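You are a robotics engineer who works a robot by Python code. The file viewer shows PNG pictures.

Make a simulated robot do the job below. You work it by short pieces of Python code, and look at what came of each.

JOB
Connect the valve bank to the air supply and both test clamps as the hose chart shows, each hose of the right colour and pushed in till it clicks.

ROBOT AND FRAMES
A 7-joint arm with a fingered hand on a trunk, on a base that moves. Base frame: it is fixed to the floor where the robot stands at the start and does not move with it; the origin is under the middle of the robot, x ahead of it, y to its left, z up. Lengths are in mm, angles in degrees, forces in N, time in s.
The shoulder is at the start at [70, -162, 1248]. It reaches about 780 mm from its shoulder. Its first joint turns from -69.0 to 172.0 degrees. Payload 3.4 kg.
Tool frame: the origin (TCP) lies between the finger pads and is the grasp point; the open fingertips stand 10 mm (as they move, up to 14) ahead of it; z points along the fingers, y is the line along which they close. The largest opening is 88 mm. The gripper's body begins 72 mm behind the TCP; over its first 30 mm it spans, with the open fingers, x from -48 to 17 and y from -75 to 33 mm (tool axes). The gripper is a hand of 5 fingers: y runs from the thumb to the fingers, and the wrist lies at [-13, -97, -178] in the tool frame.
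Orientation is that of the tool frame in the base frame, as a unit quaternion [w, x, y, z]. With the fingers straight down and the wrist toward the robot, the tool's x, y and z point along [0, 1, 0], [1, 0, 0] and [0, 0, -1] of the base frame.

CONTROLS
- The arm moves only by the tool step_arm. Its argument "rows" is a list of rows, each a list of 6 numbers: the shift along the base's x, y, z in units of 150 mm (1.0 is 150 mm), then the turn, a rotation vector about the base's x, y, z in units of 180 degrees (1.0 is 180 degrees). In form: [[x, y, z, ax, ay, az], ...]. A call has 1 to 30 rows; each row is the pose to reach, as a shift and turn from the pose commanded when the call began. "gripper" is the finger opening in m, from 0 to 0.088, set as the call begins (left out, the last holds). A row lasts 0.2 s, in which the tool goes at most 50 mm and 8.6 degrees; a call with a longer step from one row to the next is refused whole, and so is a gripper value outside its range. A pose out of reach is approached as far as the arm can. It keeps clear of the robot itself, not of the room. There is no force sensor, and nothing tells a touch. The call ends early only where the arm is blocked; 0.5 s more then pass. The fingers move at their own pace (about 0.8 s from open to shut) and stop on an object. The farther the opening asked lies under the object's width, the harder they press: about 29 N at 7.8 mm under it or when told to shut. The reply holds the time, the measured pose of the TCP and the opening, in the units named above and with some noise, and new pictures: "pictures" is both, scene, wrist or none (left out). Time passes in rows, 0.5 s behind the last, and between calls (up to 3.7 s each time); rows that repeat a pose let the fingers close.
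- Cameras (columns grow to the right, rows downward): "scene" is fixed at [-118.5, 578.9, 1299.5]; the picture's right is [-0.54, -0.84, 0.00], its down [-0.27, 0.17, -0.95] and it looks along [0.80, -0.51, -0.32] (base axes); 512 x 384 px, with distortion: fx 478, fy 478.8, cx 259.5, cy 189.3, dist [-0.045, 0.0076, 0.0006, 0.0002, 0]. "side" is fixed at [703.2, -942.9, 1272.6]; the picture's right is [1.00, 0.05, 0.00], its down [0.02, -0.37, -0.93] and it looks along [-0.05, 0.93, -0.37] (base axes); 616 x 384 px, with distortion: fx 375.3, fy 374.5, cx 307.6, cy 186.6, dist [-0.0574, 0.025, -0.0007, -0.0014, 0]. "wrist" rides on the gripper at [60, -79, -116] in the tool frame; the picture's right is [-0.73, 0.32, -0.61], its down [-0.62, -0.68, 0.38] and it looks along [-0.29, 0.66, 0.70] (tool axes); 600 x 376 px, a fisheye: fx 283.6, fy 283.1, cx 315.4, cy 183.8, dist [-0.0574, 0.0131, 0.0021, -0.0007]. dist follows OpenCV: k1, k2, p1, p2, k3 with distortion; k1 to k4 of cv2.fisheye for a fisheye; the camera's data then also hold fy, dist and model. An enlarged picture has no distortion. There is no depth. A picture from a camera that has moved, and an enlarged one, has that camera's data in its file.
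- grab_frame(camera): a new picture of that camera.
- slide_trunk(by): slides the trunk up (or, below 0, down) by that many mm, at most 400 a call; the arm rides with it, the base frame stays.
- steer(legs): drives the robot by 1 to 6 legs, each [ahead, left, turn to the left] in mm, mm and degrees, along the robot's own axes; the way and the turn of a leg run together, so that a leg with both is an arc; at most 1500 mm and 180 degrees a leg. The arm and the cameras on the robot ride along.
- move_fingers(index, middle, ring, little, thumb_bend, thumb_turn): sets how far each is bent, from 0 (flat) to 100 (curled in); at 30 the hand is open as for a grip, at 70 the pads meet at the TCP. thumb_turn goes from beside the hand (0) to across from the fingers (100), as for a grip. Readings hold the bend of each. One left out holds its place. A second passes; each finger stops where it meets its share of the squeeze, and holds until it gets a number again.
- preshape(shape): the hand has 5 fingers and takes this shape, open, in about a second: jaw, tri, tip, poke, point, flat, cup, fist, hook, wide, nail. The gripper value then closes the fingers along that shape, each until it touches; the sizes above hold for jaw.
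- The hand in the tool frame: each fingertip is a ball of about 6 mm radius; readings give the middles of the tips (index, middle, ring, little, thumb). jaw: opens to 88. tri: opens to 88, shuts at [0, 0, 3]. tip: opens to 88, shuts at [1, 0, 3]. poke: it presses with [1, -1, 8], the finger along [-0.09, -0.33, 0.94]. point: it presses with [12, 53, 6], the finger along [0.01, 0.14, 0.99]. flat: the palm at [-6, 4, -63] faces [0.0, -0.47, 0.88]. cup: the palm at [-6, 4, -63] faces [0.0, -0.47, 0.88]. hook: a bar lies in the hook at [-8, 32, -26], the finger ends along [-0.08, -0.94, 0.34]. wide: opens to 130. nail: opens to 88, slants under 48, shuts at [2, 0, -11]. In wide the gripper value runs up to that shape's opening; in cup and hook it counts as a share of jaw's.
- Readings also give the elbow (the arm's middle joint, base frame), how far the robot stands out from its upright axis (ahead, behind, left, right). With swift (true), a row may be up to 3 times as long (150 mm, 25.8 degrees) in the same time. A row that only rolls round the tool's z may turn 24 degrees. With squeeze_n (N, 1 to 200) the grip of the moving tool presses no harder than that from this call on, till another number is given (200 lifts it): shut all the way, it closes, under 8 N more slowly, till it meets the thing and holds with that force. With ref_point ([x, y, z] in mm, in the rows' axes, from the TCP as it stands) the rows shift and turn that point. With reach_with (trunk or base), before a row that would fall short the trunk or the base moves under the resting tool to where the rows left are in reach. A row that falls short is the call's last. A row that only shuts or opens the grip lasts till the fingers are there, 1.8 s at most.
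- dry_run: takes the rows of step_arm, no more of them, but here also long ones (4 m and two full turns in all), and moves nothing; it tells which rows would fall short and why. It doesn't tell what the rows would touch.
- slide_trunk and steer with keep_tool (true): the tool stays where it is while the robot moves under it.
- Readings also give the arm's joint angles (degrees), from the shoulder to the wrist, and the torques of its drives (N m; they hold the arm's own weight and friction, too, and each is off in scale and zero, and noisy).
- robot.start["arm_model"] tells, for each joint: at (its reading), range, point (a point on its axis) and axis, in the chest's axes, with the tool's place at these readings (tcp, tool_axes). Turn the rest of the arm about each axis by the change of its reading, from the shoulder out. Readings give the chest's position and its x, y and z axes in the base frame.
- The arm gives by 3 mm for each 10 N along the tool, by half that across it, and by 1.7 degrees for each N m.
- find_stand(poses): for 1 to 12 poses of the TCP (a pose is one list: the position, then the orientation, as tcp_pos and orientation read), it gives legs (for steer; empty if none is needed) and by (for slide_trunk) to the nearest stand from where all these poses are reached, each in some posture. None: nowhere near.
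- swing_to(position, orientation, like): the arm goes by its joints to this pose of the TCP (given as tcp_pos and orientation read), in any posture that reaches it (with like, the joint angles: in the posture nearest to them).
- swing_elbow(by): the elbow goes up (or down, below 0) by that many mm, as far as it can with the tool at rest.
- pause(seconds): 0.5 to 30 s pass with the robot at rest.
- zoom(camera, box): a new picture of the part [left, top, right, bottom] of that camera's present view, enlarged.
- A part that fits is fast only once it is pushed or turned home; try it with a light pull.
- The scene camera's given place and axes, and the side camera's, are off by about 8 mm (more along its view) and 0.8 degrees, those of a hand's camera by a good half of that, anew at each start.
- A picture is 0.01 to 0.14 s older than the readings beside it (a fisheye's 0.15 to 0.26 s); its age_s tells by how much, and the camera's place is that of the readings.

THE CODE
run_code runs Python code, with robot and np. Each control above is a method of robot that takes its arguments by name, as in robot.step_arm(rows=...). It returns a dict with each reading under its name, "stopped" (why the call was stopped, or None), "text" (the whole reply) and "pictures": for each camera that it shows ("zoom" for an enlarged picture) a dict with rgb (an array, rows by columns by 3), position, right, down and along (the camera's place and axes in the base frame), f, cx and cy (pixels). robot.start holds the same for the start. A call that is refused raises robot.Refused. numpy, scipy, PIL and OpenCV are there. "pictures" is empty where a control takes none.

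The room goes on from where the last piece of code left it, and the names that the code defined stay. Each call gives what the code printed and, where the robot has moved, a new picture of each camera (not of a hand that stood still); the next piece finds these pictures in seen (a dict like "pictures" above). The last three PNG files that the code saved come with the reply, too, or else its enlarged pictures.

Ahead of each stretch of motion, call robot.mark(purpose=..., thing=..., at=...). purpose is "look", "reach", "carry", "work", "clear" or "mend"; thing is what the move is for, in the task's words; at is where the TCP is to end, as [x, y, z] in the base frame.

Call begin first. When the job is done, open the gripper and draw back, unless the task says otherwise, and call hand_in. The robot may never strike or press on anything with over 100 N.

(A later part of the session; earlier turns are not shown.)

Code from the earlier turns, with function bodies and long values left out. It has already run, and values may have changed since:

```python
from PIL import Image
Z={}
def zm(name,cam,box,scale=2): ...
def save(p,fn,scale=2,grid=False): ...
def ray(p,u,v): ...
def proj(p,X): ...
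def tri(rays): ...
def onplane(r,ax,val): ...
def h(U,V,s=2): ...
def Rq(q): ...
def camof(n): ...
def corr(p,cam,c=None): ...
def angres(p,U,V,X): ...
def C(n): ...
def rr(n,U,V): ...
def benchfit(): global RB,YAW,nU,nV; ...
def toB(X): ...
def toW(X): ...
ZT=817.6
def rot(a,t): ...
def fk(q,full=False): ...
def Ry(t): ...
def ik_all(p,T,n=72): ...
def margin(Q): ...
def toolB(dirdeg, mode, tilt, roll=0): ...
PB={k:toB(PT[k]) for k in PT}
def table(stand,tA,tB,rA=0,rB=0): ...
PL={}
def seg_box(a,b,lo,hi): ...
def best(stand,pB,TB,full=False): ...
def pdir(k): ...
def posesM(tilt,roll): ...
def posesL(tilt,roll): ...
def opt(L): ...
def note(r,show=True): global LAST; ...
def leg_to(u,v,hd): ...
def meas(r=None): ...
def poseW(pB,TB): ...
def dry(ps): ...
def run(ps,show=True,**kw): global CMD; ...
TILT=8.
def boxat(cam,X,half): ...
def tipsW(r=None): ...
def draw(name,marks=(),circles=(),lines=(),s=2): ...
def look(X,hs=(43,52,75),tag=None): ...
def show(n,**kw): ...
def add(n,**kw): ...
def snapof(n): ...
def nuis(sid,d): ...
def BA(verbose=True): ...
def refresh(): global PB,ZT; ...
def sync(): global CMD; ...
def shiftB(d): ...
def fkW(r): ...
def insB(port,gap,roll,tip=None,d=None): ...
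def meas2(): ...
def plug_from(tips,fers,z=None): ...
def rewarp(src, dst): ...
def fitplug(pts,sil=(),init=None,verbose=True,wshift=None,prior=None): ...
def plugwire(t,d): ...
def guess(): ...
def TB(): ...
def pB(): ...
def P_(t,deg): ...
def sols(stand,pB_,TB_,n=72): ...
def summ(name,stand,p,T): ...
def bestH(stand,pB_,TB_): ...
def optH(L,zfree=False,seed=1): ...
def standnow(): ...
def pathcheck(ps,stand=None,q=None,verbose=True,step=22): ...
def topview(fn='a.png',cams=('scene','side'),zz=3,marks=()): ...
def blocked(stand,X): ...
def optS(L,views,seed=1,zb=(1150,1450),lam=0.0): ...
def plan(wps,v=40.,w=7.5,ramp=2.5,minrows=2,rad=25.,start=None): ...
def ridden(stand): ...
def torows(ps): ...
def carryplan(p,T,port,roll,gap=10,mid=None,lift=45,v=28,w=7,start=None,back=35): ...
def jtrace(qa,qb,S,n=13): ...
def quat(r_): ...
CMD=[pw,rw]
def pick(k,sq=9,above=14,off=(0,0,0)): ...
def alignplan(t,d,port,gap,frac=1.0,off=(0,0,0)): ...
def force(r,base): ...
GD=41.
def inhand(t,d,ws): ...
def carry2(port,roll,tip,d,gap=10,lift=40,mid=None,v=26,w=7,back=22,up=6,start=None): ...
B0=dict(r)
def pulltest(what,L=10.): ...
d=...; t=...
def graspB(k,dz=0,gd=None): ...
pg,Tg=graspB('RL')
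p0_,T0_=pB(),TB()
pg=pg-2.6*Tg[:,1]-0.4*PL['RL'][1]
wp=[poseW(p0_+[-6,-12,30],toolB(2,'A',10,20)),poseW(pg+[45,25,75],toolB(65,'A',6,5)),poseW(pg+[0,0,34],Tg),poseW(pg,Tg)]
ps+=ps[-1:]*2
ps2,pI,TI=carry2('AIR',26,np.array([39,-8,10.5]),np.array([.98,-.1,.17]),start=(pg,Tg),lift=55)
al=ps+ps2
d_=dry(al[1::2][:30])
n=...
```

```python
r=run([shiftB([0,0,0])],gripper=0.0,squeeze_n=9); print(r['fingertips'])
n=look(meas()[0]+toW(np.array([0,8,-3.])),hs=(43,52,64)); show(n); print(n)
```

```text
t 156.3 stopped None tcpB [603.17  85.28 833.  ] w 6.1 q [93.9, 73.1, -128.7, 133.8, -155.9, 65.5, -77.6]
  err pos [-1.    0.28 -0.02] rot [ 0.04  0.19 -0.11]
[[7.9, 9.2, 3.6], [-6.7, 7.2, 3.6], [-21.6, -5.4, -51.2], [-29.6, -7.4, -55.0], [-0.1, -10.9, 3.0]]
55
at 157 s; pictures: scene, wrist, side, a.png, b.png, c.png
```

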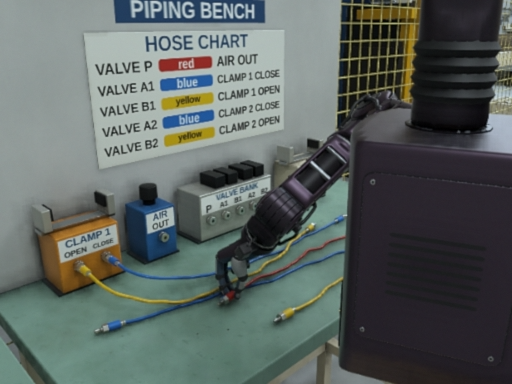

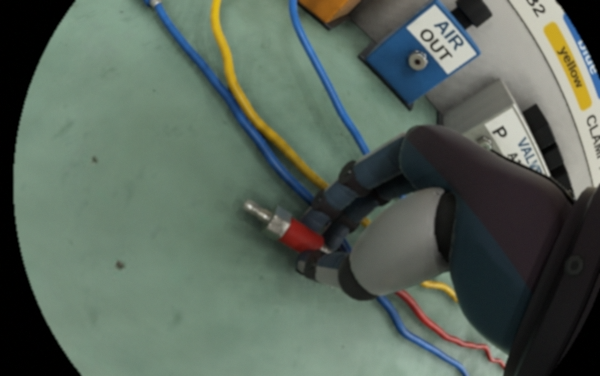

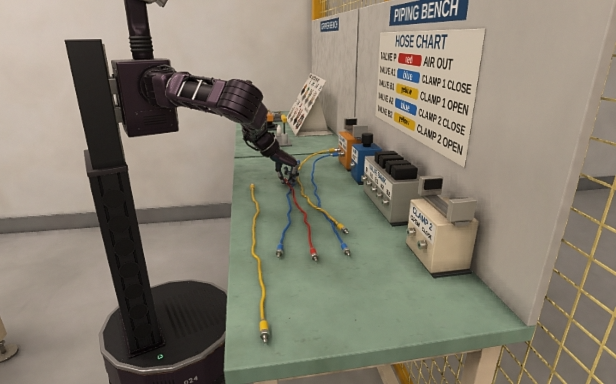

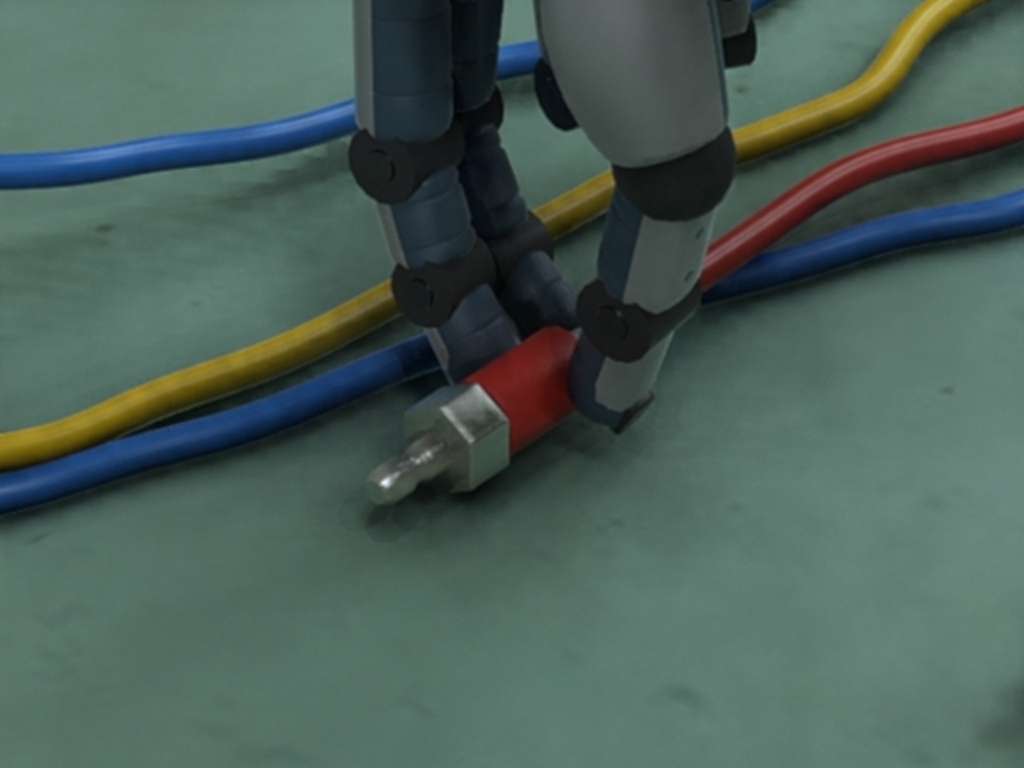

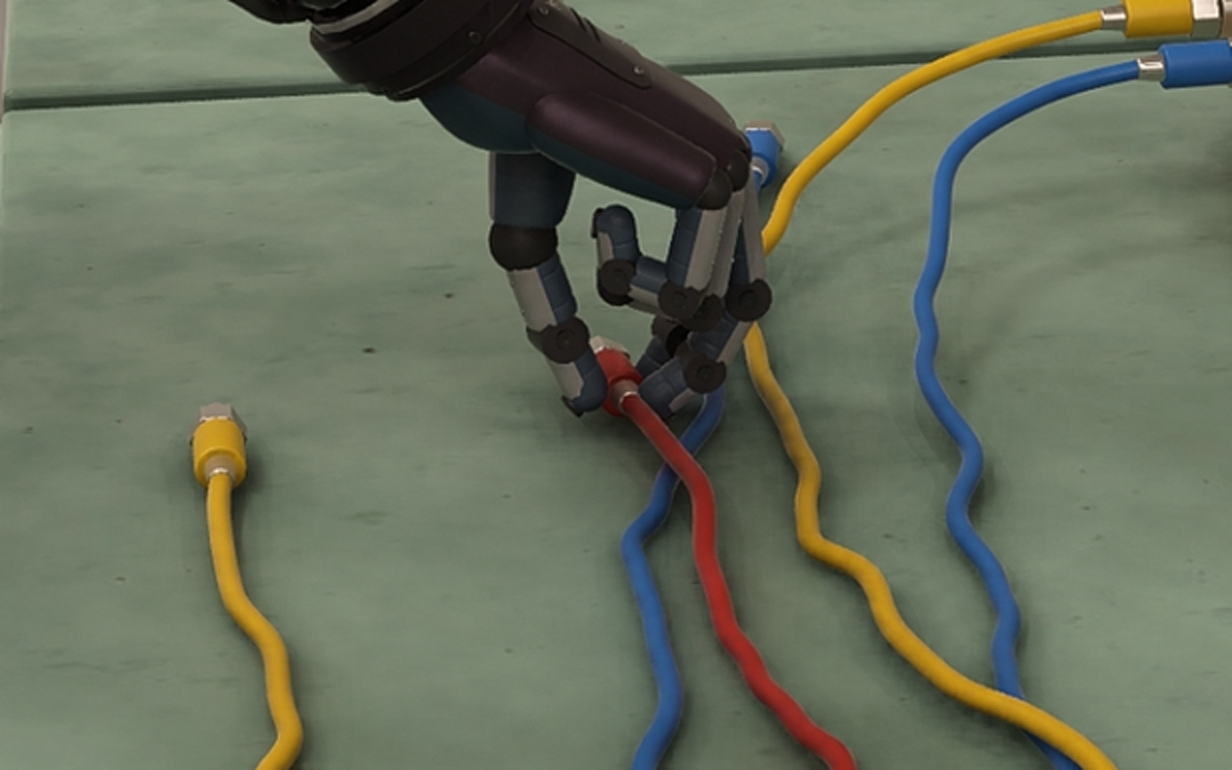

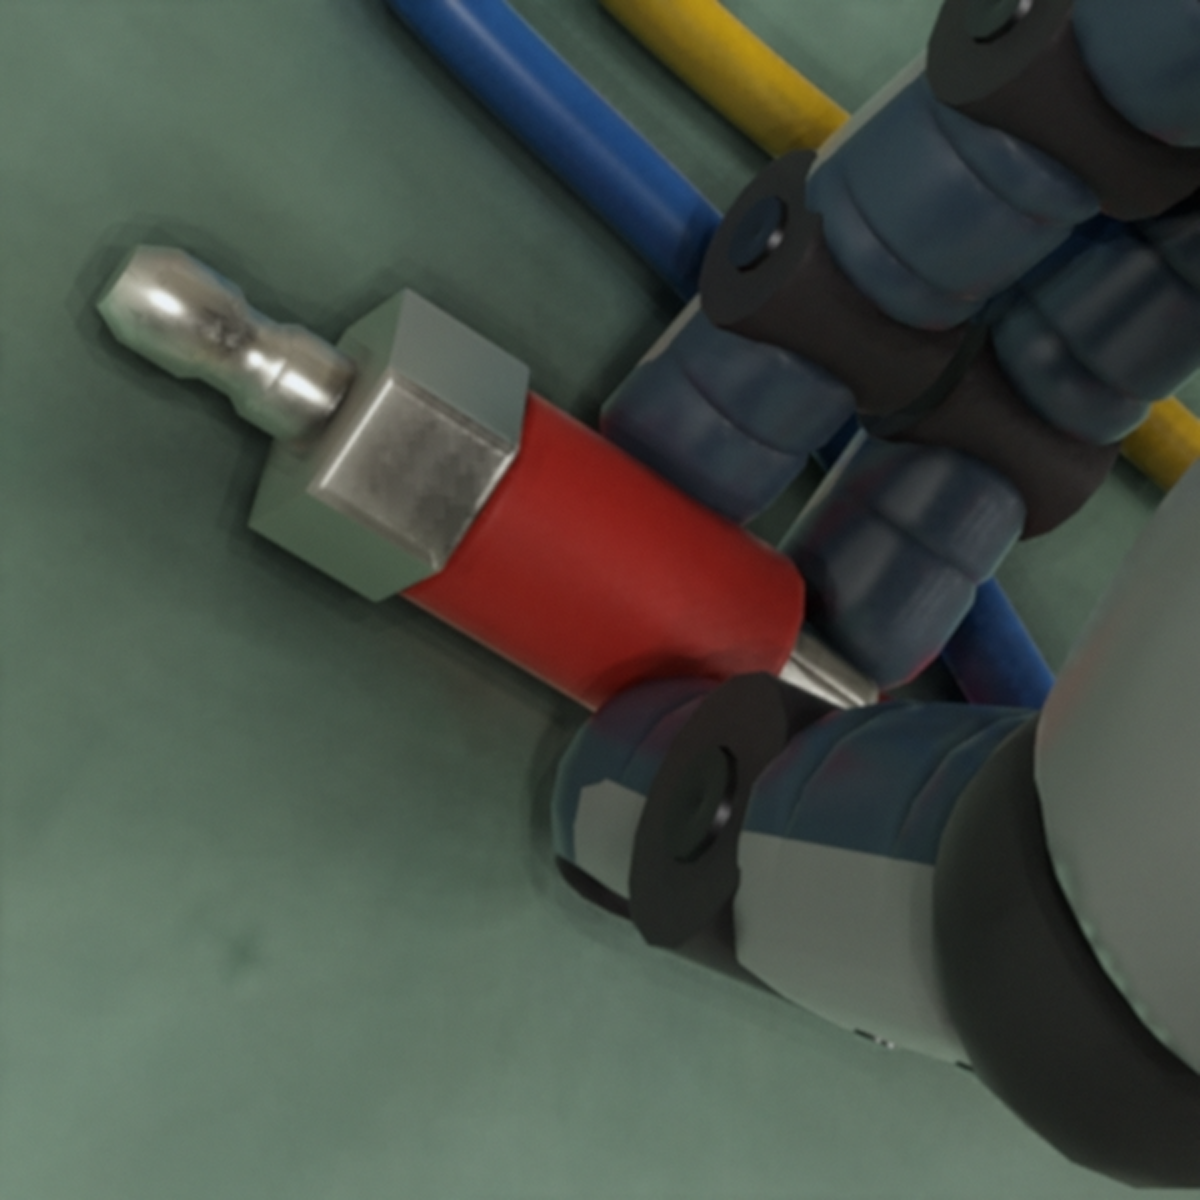

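```python
t,d,ws=fitplug([('w55',118,277,0),('w55',320,412,14),('c55',385,488,0),('c55',443,443,14),('s55',629,399,52)],
  sil=[('w55',560,413),('w55',770,545),('w55',420,605),('w55',570,693)],init=PL['RL'])
TIPH,DH=inhand(t,d,ws); print(TIPH,DH)
def settle(tip,d,dy=-0.07,dz=0.05,gd=41.):
    d2=d+[0,dy,dz]; d2/=np.linalg.norm(d2); return tip-gd*d+gd*d2,d2
tp,dp=settle(TIPH,DH)
ps,pI,TI=carry2('AIR',26,tp,dp,lift=62,back=30,up=14); print(pI,len(ps)); d_=dry(ps); pathcheck(ps)
if 'every row is in reach' in d_['text']:
    robot.mark(purpose='carry',thing='red hose plug to AIR OUT',at=[float(x) for x in toW(pI)])
    r=run(ps); print(r['fingertips'],r['joint torques'])
    n=look(meas()[0]+toW(np.array([25,0,0.])),hs=(43,52,70)); show(n,marks=[toW(PB['AIR'])]); print(n)
```

```text
tip [596.62 125.82 829.09] yaw,pitch [96.87 -3.1 ] wshift [-1.26 -0.66  1.64] sd [0.99 0.75 0.96 1.06 1.5 ] maxres 1.5
[41.37 -3.23  7.07] [ 0.99 -0.06  0.08]
[764.06  83.57 879.23] 24
dry 24 every row is in reach
fingertips at the last pose, as now bent (base frame): [[735.0, 242.0, 872.0], [720.0, 243.0, 872.0], [705.0, 230.0, 928.0], [695.0, 228.0, 932.0], [727.0, 260.0, 882.0]]
path margin 7.2
t 162.2 stopped None tcpB [763.65  85.35 881.1 ] w 6.1 q [101.0, 48.3, -122.3, 76.5, -86.1, 75.9, -31.7]
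  err pos [-0.4   1.77  1.87] rot [ 0.14 -0.14  0.02]
[[7.1, 9.8, 2.9], [-8.8, 8.4, 3.2], [-21.5, -5.3, -54.2], [-31.5, -5.9, -57.8], [-0.9, -10.7, 2.6]] [14.01, -1.33, 5.31, -0.67, -0.16, -0.03, 0.01]
56
at 162 s; pictures: scene, wrist, side, a.png, b.png, c.png
```

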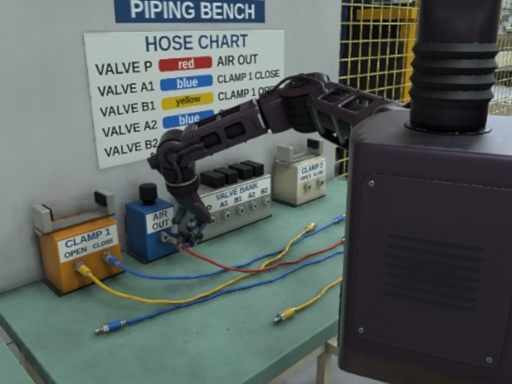

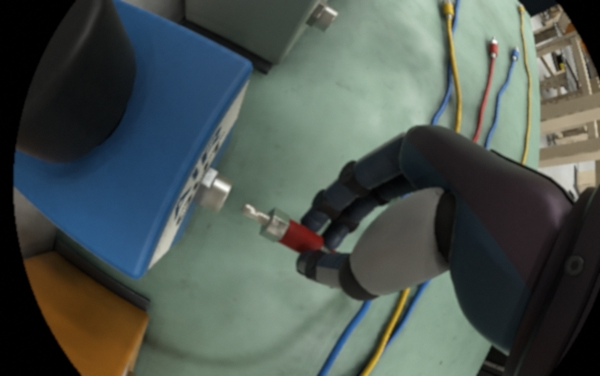

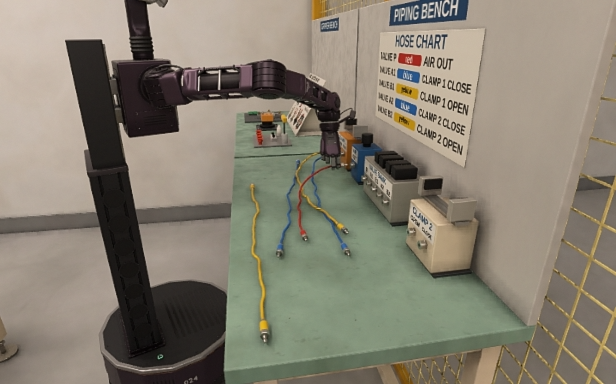

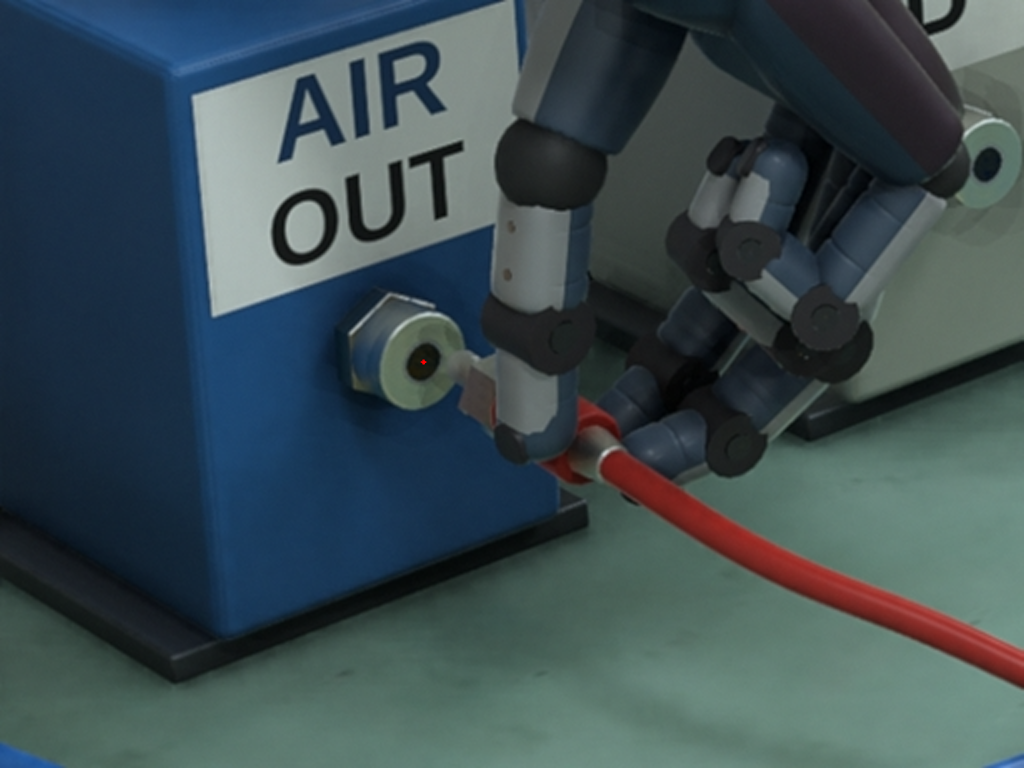

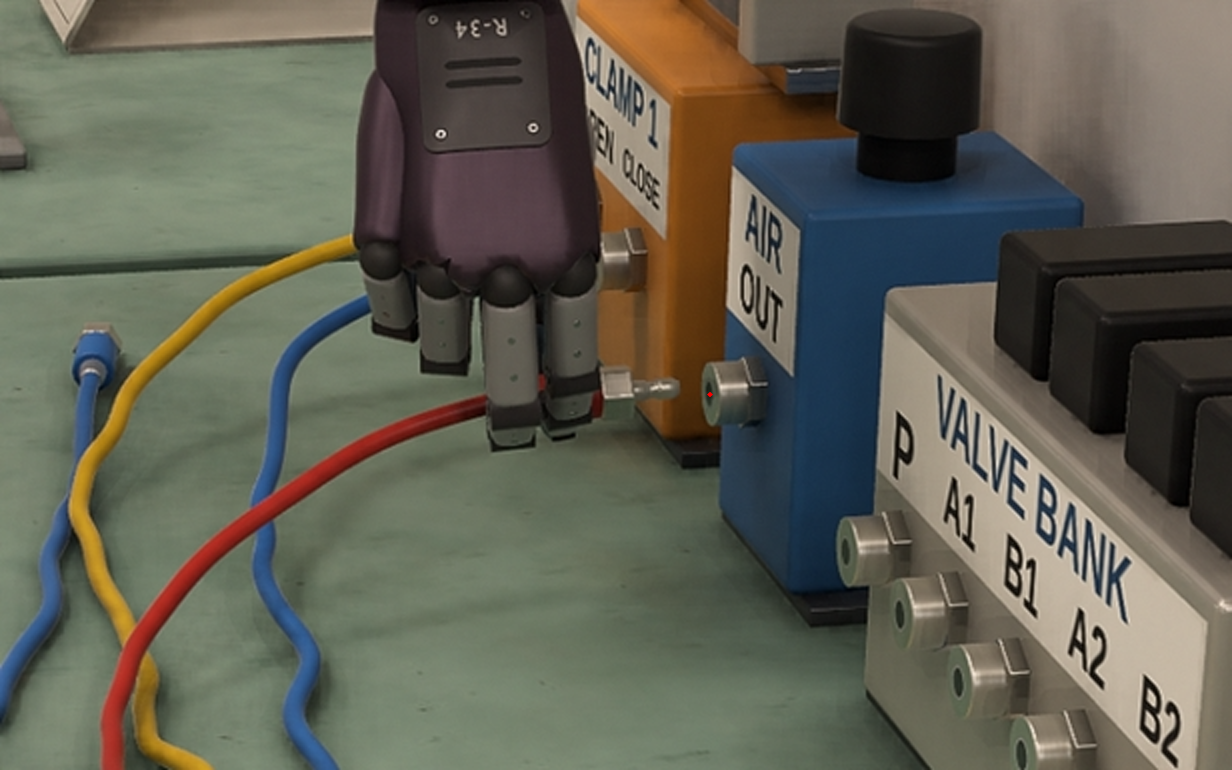

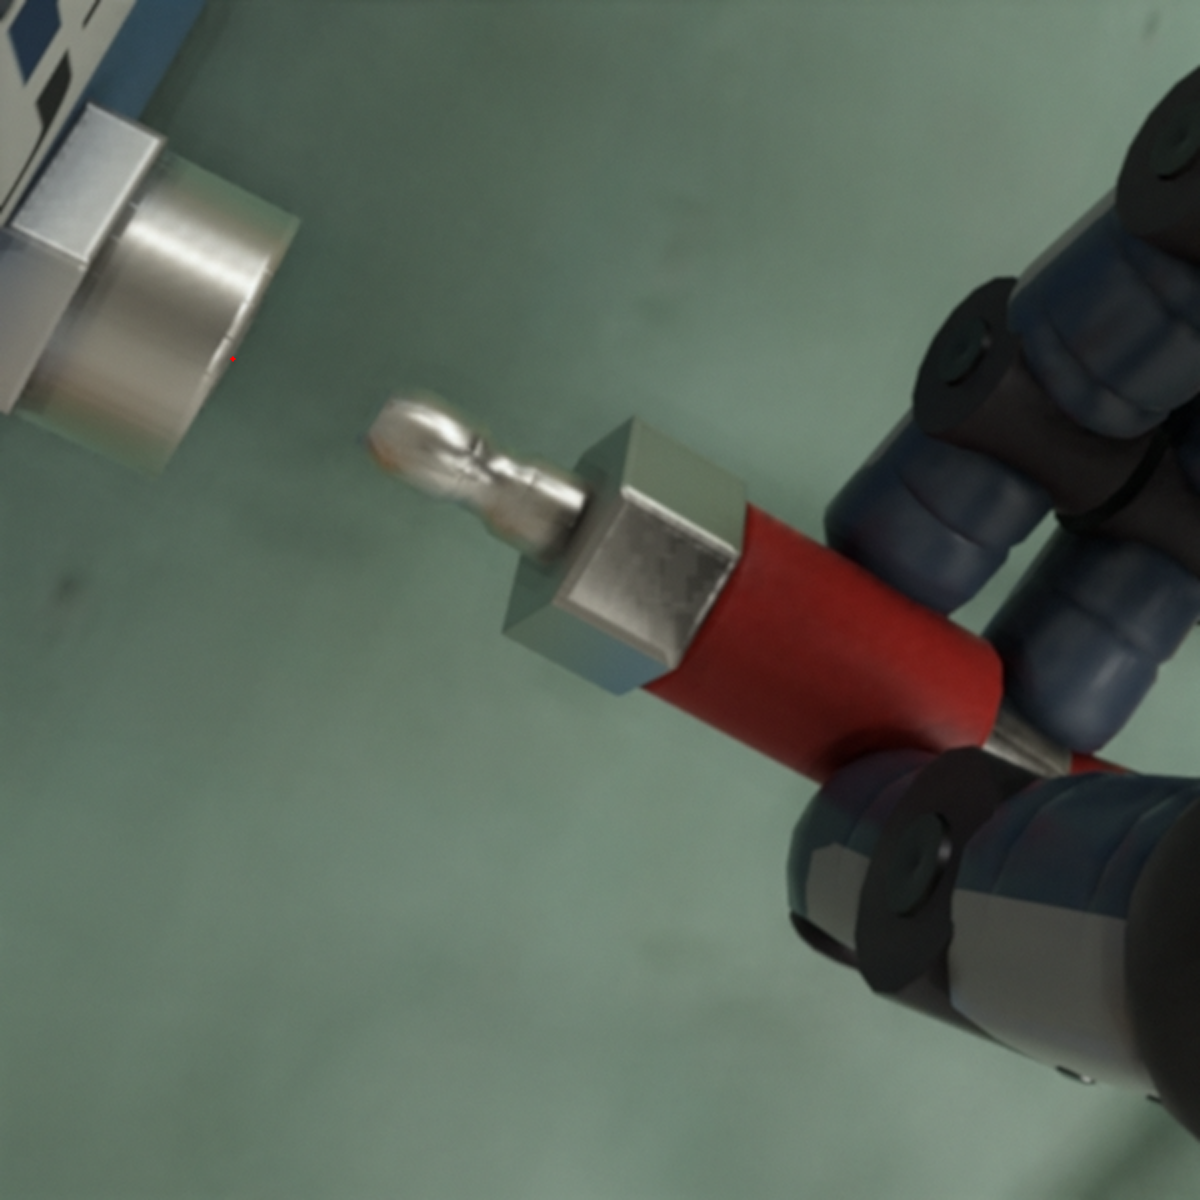

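```python
t,d,ws=fitplug([('w56',230,347,'AIR'),('w56',378,422,0),('w56',570,527,14),('c56',452,365,0),('c56',612,466,52),('s56',678,388,0),('s56',630,392,14)],
  sil=[('w56',780,521),('w56',970,633),('w56',670,700),('w56',800,772)],init=(PB['AIR']-[10,0,0],np.array([1.,0,0])))
print(t-PB['AIR'],inhand(t,d,ws))
def lineup(port,t,d,gap=2.5,hs=(43,52,70)):
    global B0
    pa,Ta=alignplan(t,d,port,gap); print(pa-pB())
    ps=plan([poseW(pa,Ta)],v=4.5,w=2.5,ramp=1.2); ps+=ps[-1:]*2
    r=run(ps); print(r['fingertips'],r['joint torques']); B0=dict(r)
    n=look(meas()[0]+toW(np.array([22,0,0.])),hs=hs); show(n,marks=[toW(PB[port])]); print(n)
lineup('AIR',t,d)
```

```text
tip [806.79  85.7  878.55] yaw,pitch [-2.61  2.03] wshift [-0.12  0.58  1.07] sd [0.18 0.23 0.24 0.33 0.53] maxres 1.8
[-9.43 -0.02  2.3 ] (array([41.54, -4.51,  8.85]), array([ 0.99, -0.1 ,  0.08]))
[ 7.12 -1.93 -0.79]
t 163.4 stopped None tcpB [772.53  82.44 878.8 ] w 6.1 q [99.6, 46.4, -121.5, 71.0, -83.9, 77.4, -38.5]
  err pos [1.36 0.79 0.36] rot [ 0.03  0.14 -0.09]
[[7.1, 9.8, 2.9], [-8.8, 8.4, 3.2], [-21.5, -5.3, -54.2], [-31.5, -5.9, -57.8], [-0.9, -10.7, 2.6]] [13.96, -1.16, 5.38, -0.66, -0.16, -0.08, -0.01]
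57
at 163 s; pictures: scene, wrist, side, a.png, b.png, c.png
```

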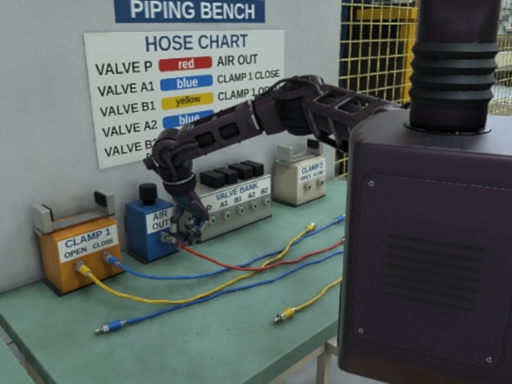

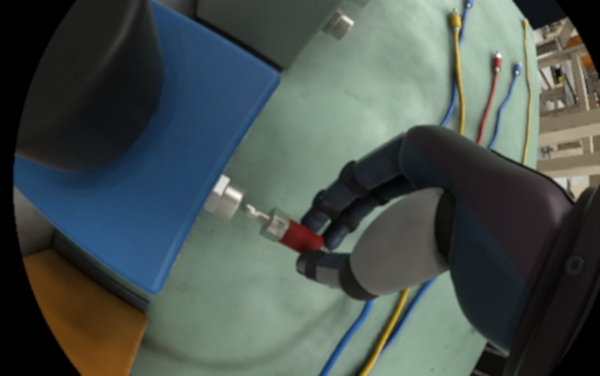

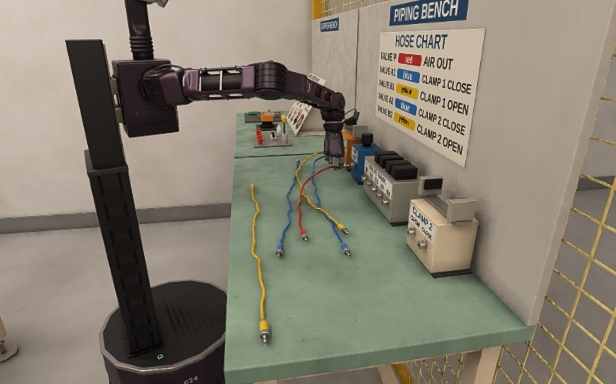

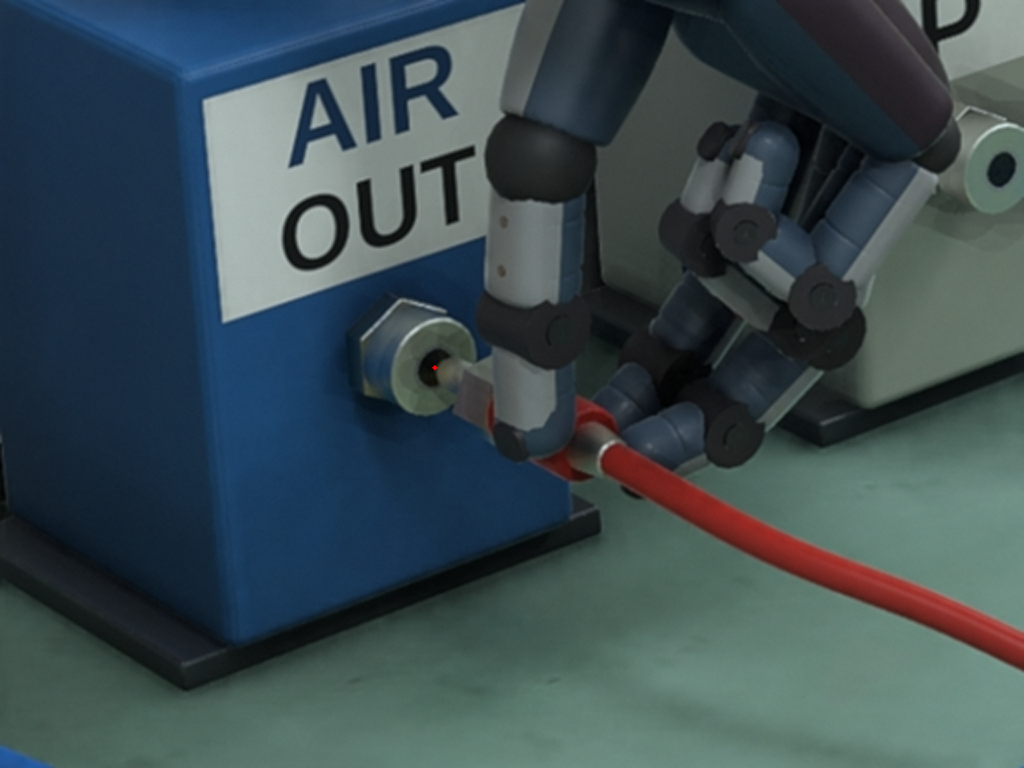

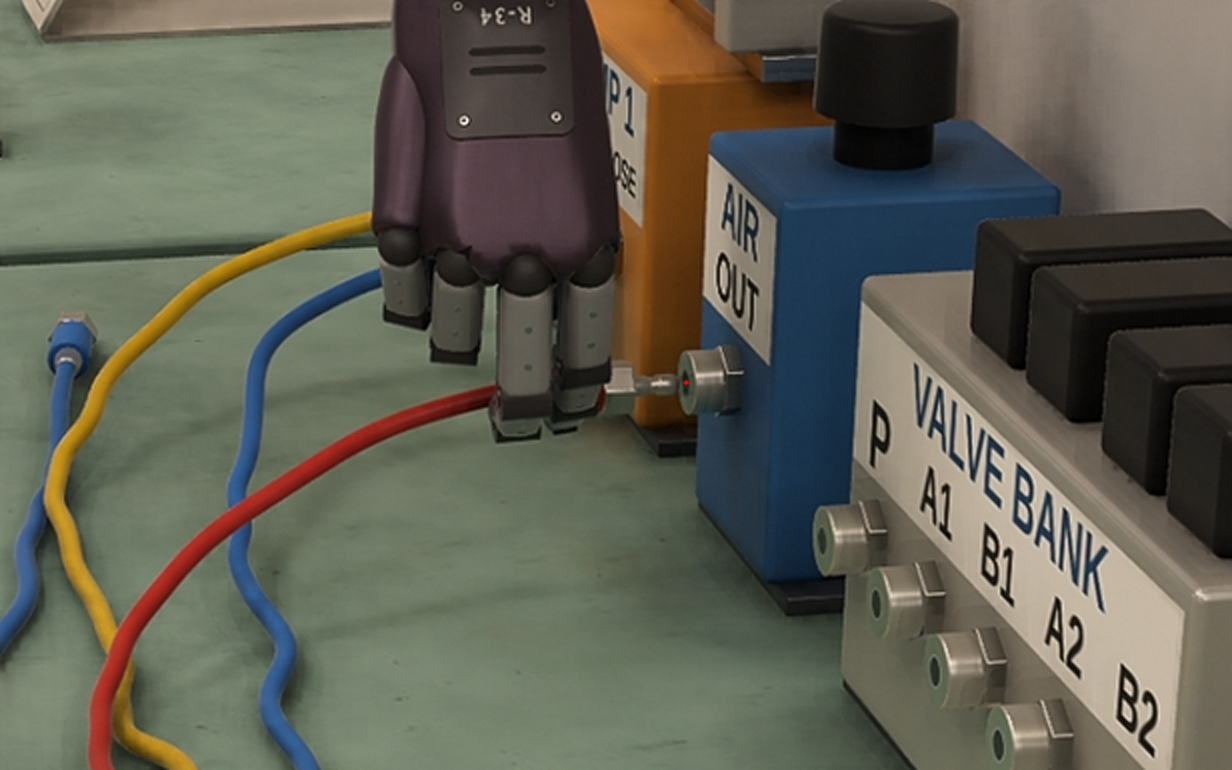

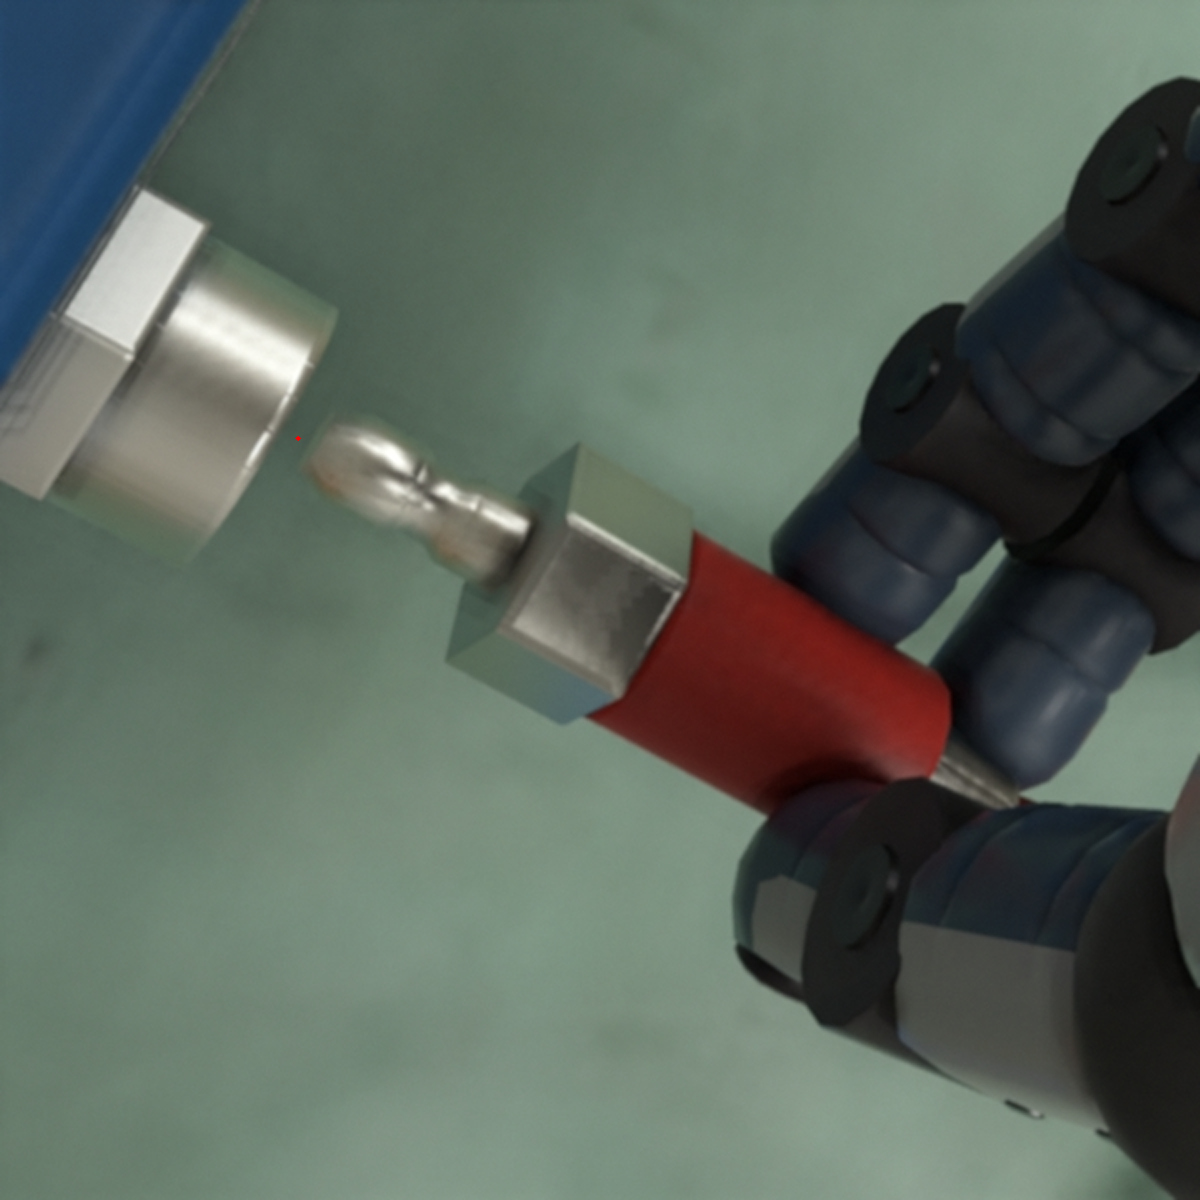

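```python
t,d,ws=fitplug([('w57',265,435,'AIR'),('w57',320,450,0),('w57',515,555,14),('c57',447,372,0),('c57',608,460,52),('s57',677,384,0),('s57',632,386,14)],
  sil=[('w57',720,546),('w57',915,661),('w57',615,729),('w57',745,802)],init=(PB['AIR']-[3,0,0],np.array([1.,0,0])))
print(t-PB['AIR']); cw=np.array(Z['w57']['position']); print('cam',toB(cw))
zm('tmp','side',boxat('side',toW(np.array([830,90,985.])),52)); Image.fromarray(draw('tmp',marks=[cw,cw+toW(np.array([20,0,0.]))])).save('a.png')
zm('tmp2','scene',boxat('scene',toW(np.array([830,90,985.])),60)); Image.fromarray(draw('tmp2',marks=[cw,cw+toW(np.array([20,0,0.]))])).save('b.png')
```

```text
tip [813.69  84.94 876.11] yaw,pitch [-0.61 -0.01] wshift [-1.07 -0.28  1.62] sd [0.18 0.23 0.24 0.33 0.52] maxres 2.8
[-2.52 -0.77 -0.14]
cam [ 831.34   96.13 1019.4 ]
Traceback (most recent call last):
  File "code104", line 4, in <module>
    zm('tmp','side',boxat('side',toW(np.array([830,90,985.])),52)); Image.fromarray(draw('tmp',marks=[cw,cw+toW(np.array([20,0,0.]))])).save('a.png')
                                                                                    ~~~~^^^^^^^^^^^^^^^^^^^^^^^^^^^^^^^^^^^^^^^^^^^^^^
  File "code16", line 13, in draw
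    im=cv2.resize(Z[name]['rgb'],None,fx=s,fy=s,interpolation=cv2.INTER_CUBIC).copy(); c=C(name)
                                                                                         ~^^^^^^
  File "code11", line 2, in C
    def C(n): return corr(Z[n],camof(n))
                               ~~~~~^^^
  File "code9", line 11, in camof
    def camof(n): return {'c':'scene','s':'side','w':'wrist'}[n[0]]
                         ~~~~~~~~~~~~~~~~~~~~~~~~~~~~~~~~~~~~^^^^^^
KeyError: 't'
at 163 s; pictures: 580_zoom.png
```

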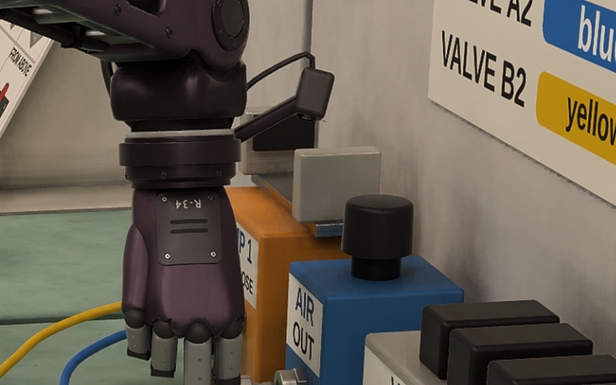

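```python
def pushhome(port,t,what,extra=15.):
    e=t-PB[port]; c=np.array([0,-e[1],-e[2]-0.2]); L=5-e[0]
    robot.mark(purpose='work',thing=what,at=[float(x) for x in CMD[0]+toW(np.array([14-e[0],0,0.]))])
    r=run([shiftB(c*k+[x*L,0,0]) for x,k in ((.12,0.7),(.3,1),(.55,1),(.8,1),(1,1))]); F=force(r,B0); print(r['fingertips'],r['joint torques'],F)
    if F[0]<5.5:
        r=run([shiftB(np.array([1,-0.03,-0.12])*x*extra) for x in (.13,.33,.53,.73,.9,1,1,1)]); F=force(r,B0); print(r['fingertips'],r['joint torques'],F)
    n=look(meas()[0]+toW(np.array([15,0,0.])),hs=(43,52,70)); show(n); print(n)
pushhome('AIR',t,'red hose plug into AIR OUT')
```

```text
t 164.7 stopped None tcpB [777.42  81.86 880.7 ] w 5.9 q [98.9, 45.5, -121.1, 68.5, -83.5, 77.4, -40.0]
  err pos [-1.28 -0.56  2.32] rot [ 0.03  0.14 -0.09]
[[7.1, 9.8, 2.9], [-8.8, 8.4, 3.2], [-21.5, -5.3, -54.2], [-31.5, -5.9, -57.8], [-1.2, -11.3, 1.8]] [14.05, -1.79, 5.41, -1.5, -0.33, -0.21, 0.05] [ 0.78 -0.04  4.28]
t 166.3 stopped None tcpB [787.96  80.42 878.9 ] w 5.9 q [97.1, 43.2, -120.3, 62.0, -82.1, 78.0, -44.0]
  err pos [-5.74 -1.55  2.32] rot [-0.02  0.49 -0.02]
[[5.8, 8.5, 2.6], [-8.8, 8.4, 3.2], [-21.5, -5.3, -54.2], [-31.5, -5.9, -57.8], [-3.8, -10.0, 2.3]] [17.87, -1.35, 6.28, -3.63, -1.82, -2.36, 0.36] [14.46  0.05 -1.15]
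58
at 167 s; pictures: scene, wrist, side, a.png, b.png, c.png
```

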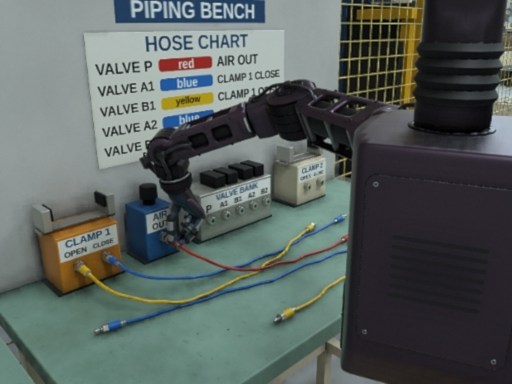

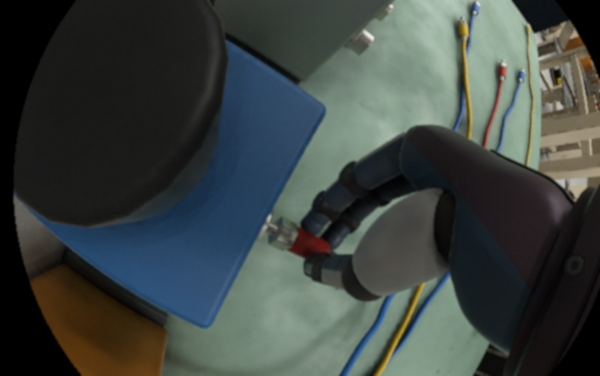

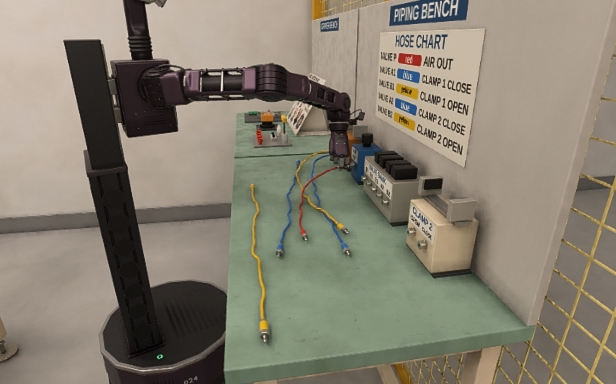

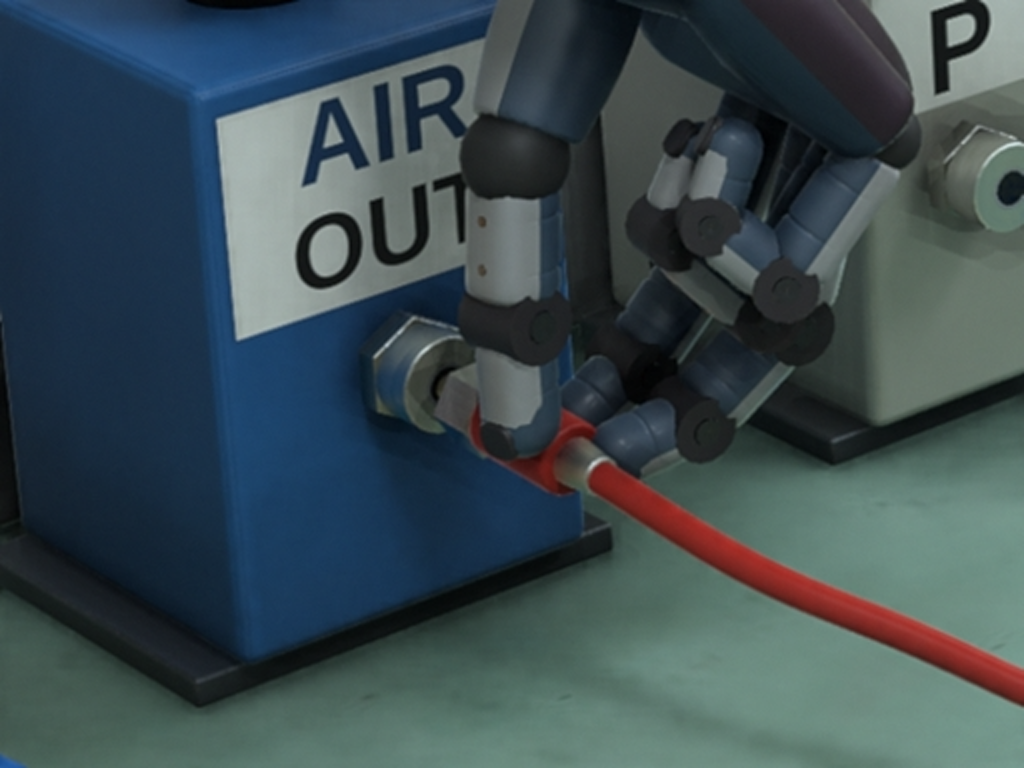

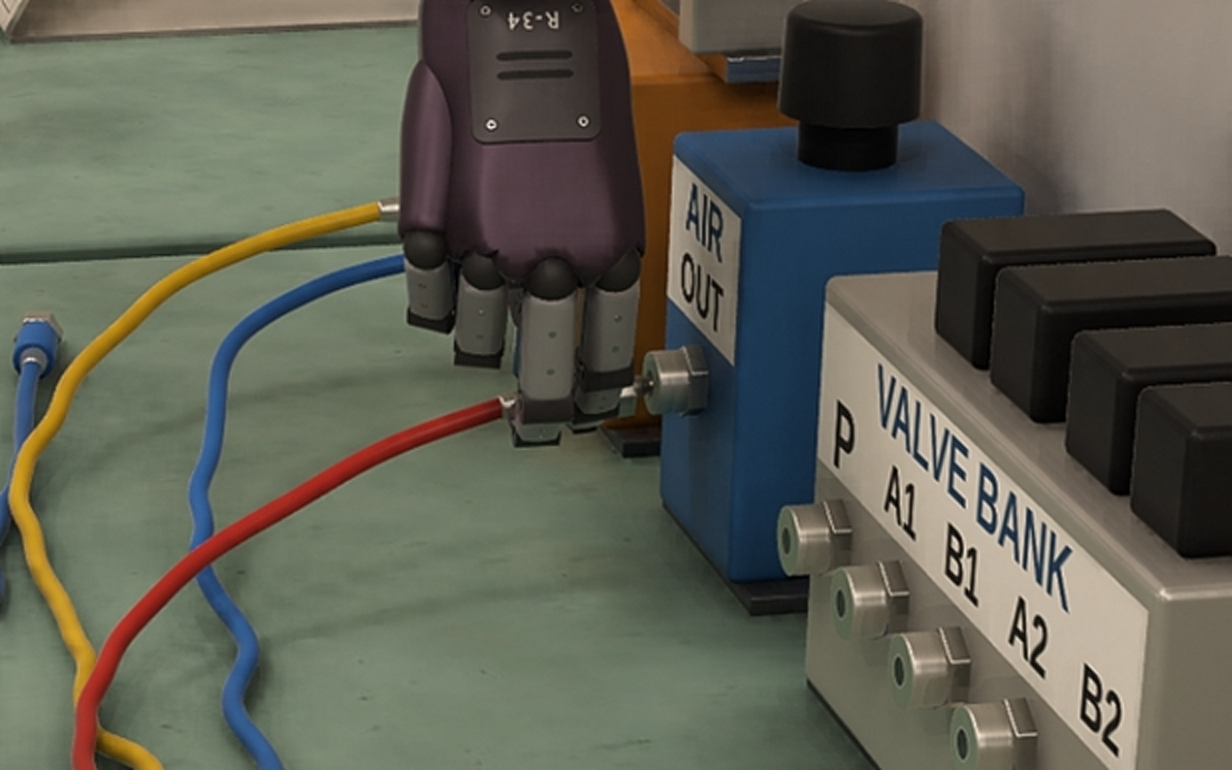

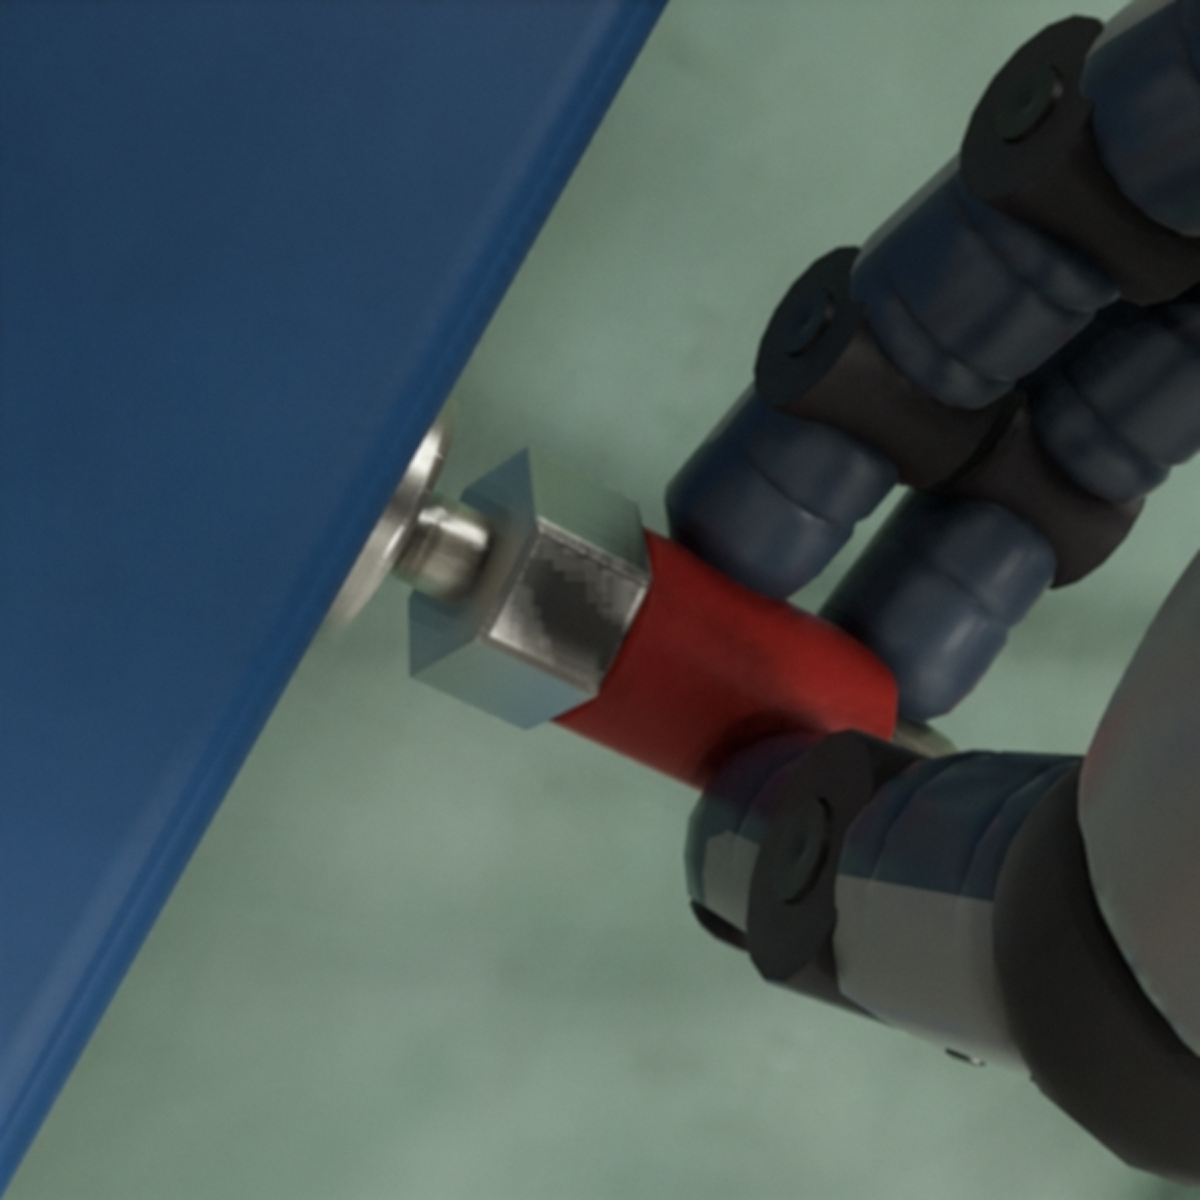

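```python
t,d,ws=fitplug([('w58',470,565,14),('c58',600,478,52),('c58',572,462,43),('s58',503,408,52),('w58',392,523,'AIR')],
  sil=[('w58',680,546),('w58',830,620),('w58',580,732),('w58',690,785),('c58',520,473),('c58',575,414)],init=(PB['AIR']+[9,0,0],np.array([1.,0,0.08])))
print(t-PB['AIR']); TIPH,DH=inhand(t,d,ws); print(TIPH,DH)
for s in (30,37,43,50): print(s,TIPH-s*DH, t-s*d-PB['AIR'])
print(toB(tipsW())-PB['AIR'])
show(58,lines=plugwire(t,d))
```

```text
tip [824.24  86.11 876.89] yaw,pitch [3.12 5.77] wshift [0.18 0.34 1.09] sd [0.22 0.42 1.06 0.57 1.35] maxres 1.9
[8.03 0.4  0.64]
[34.99 -7.75  7.46] [ 0.98 -0.2   0.  ]
30 [ 5.58 -1.81  7.37] [-21.78  -1.23  -2.38]
37 [-1.28 -0.42  7.34] [-28.73  -1.61  -3.08]
43 [-7.16  0.77  7.32] [-34.69  -1.93  -3.69]
50 [-14.02   2.16   7.3 ] [-41.65  -2.31  -4.39]
[[-23.22 -12.55  -3.24]
 [-37.65 -10.35  -4.01]
 [-52.88 -20.74  53.47]
 [-62.99 -20.45  56.79]
 [-30.78   5.14   4.79]]
at 167 s; pictures: a.png, b.png, c.png
```

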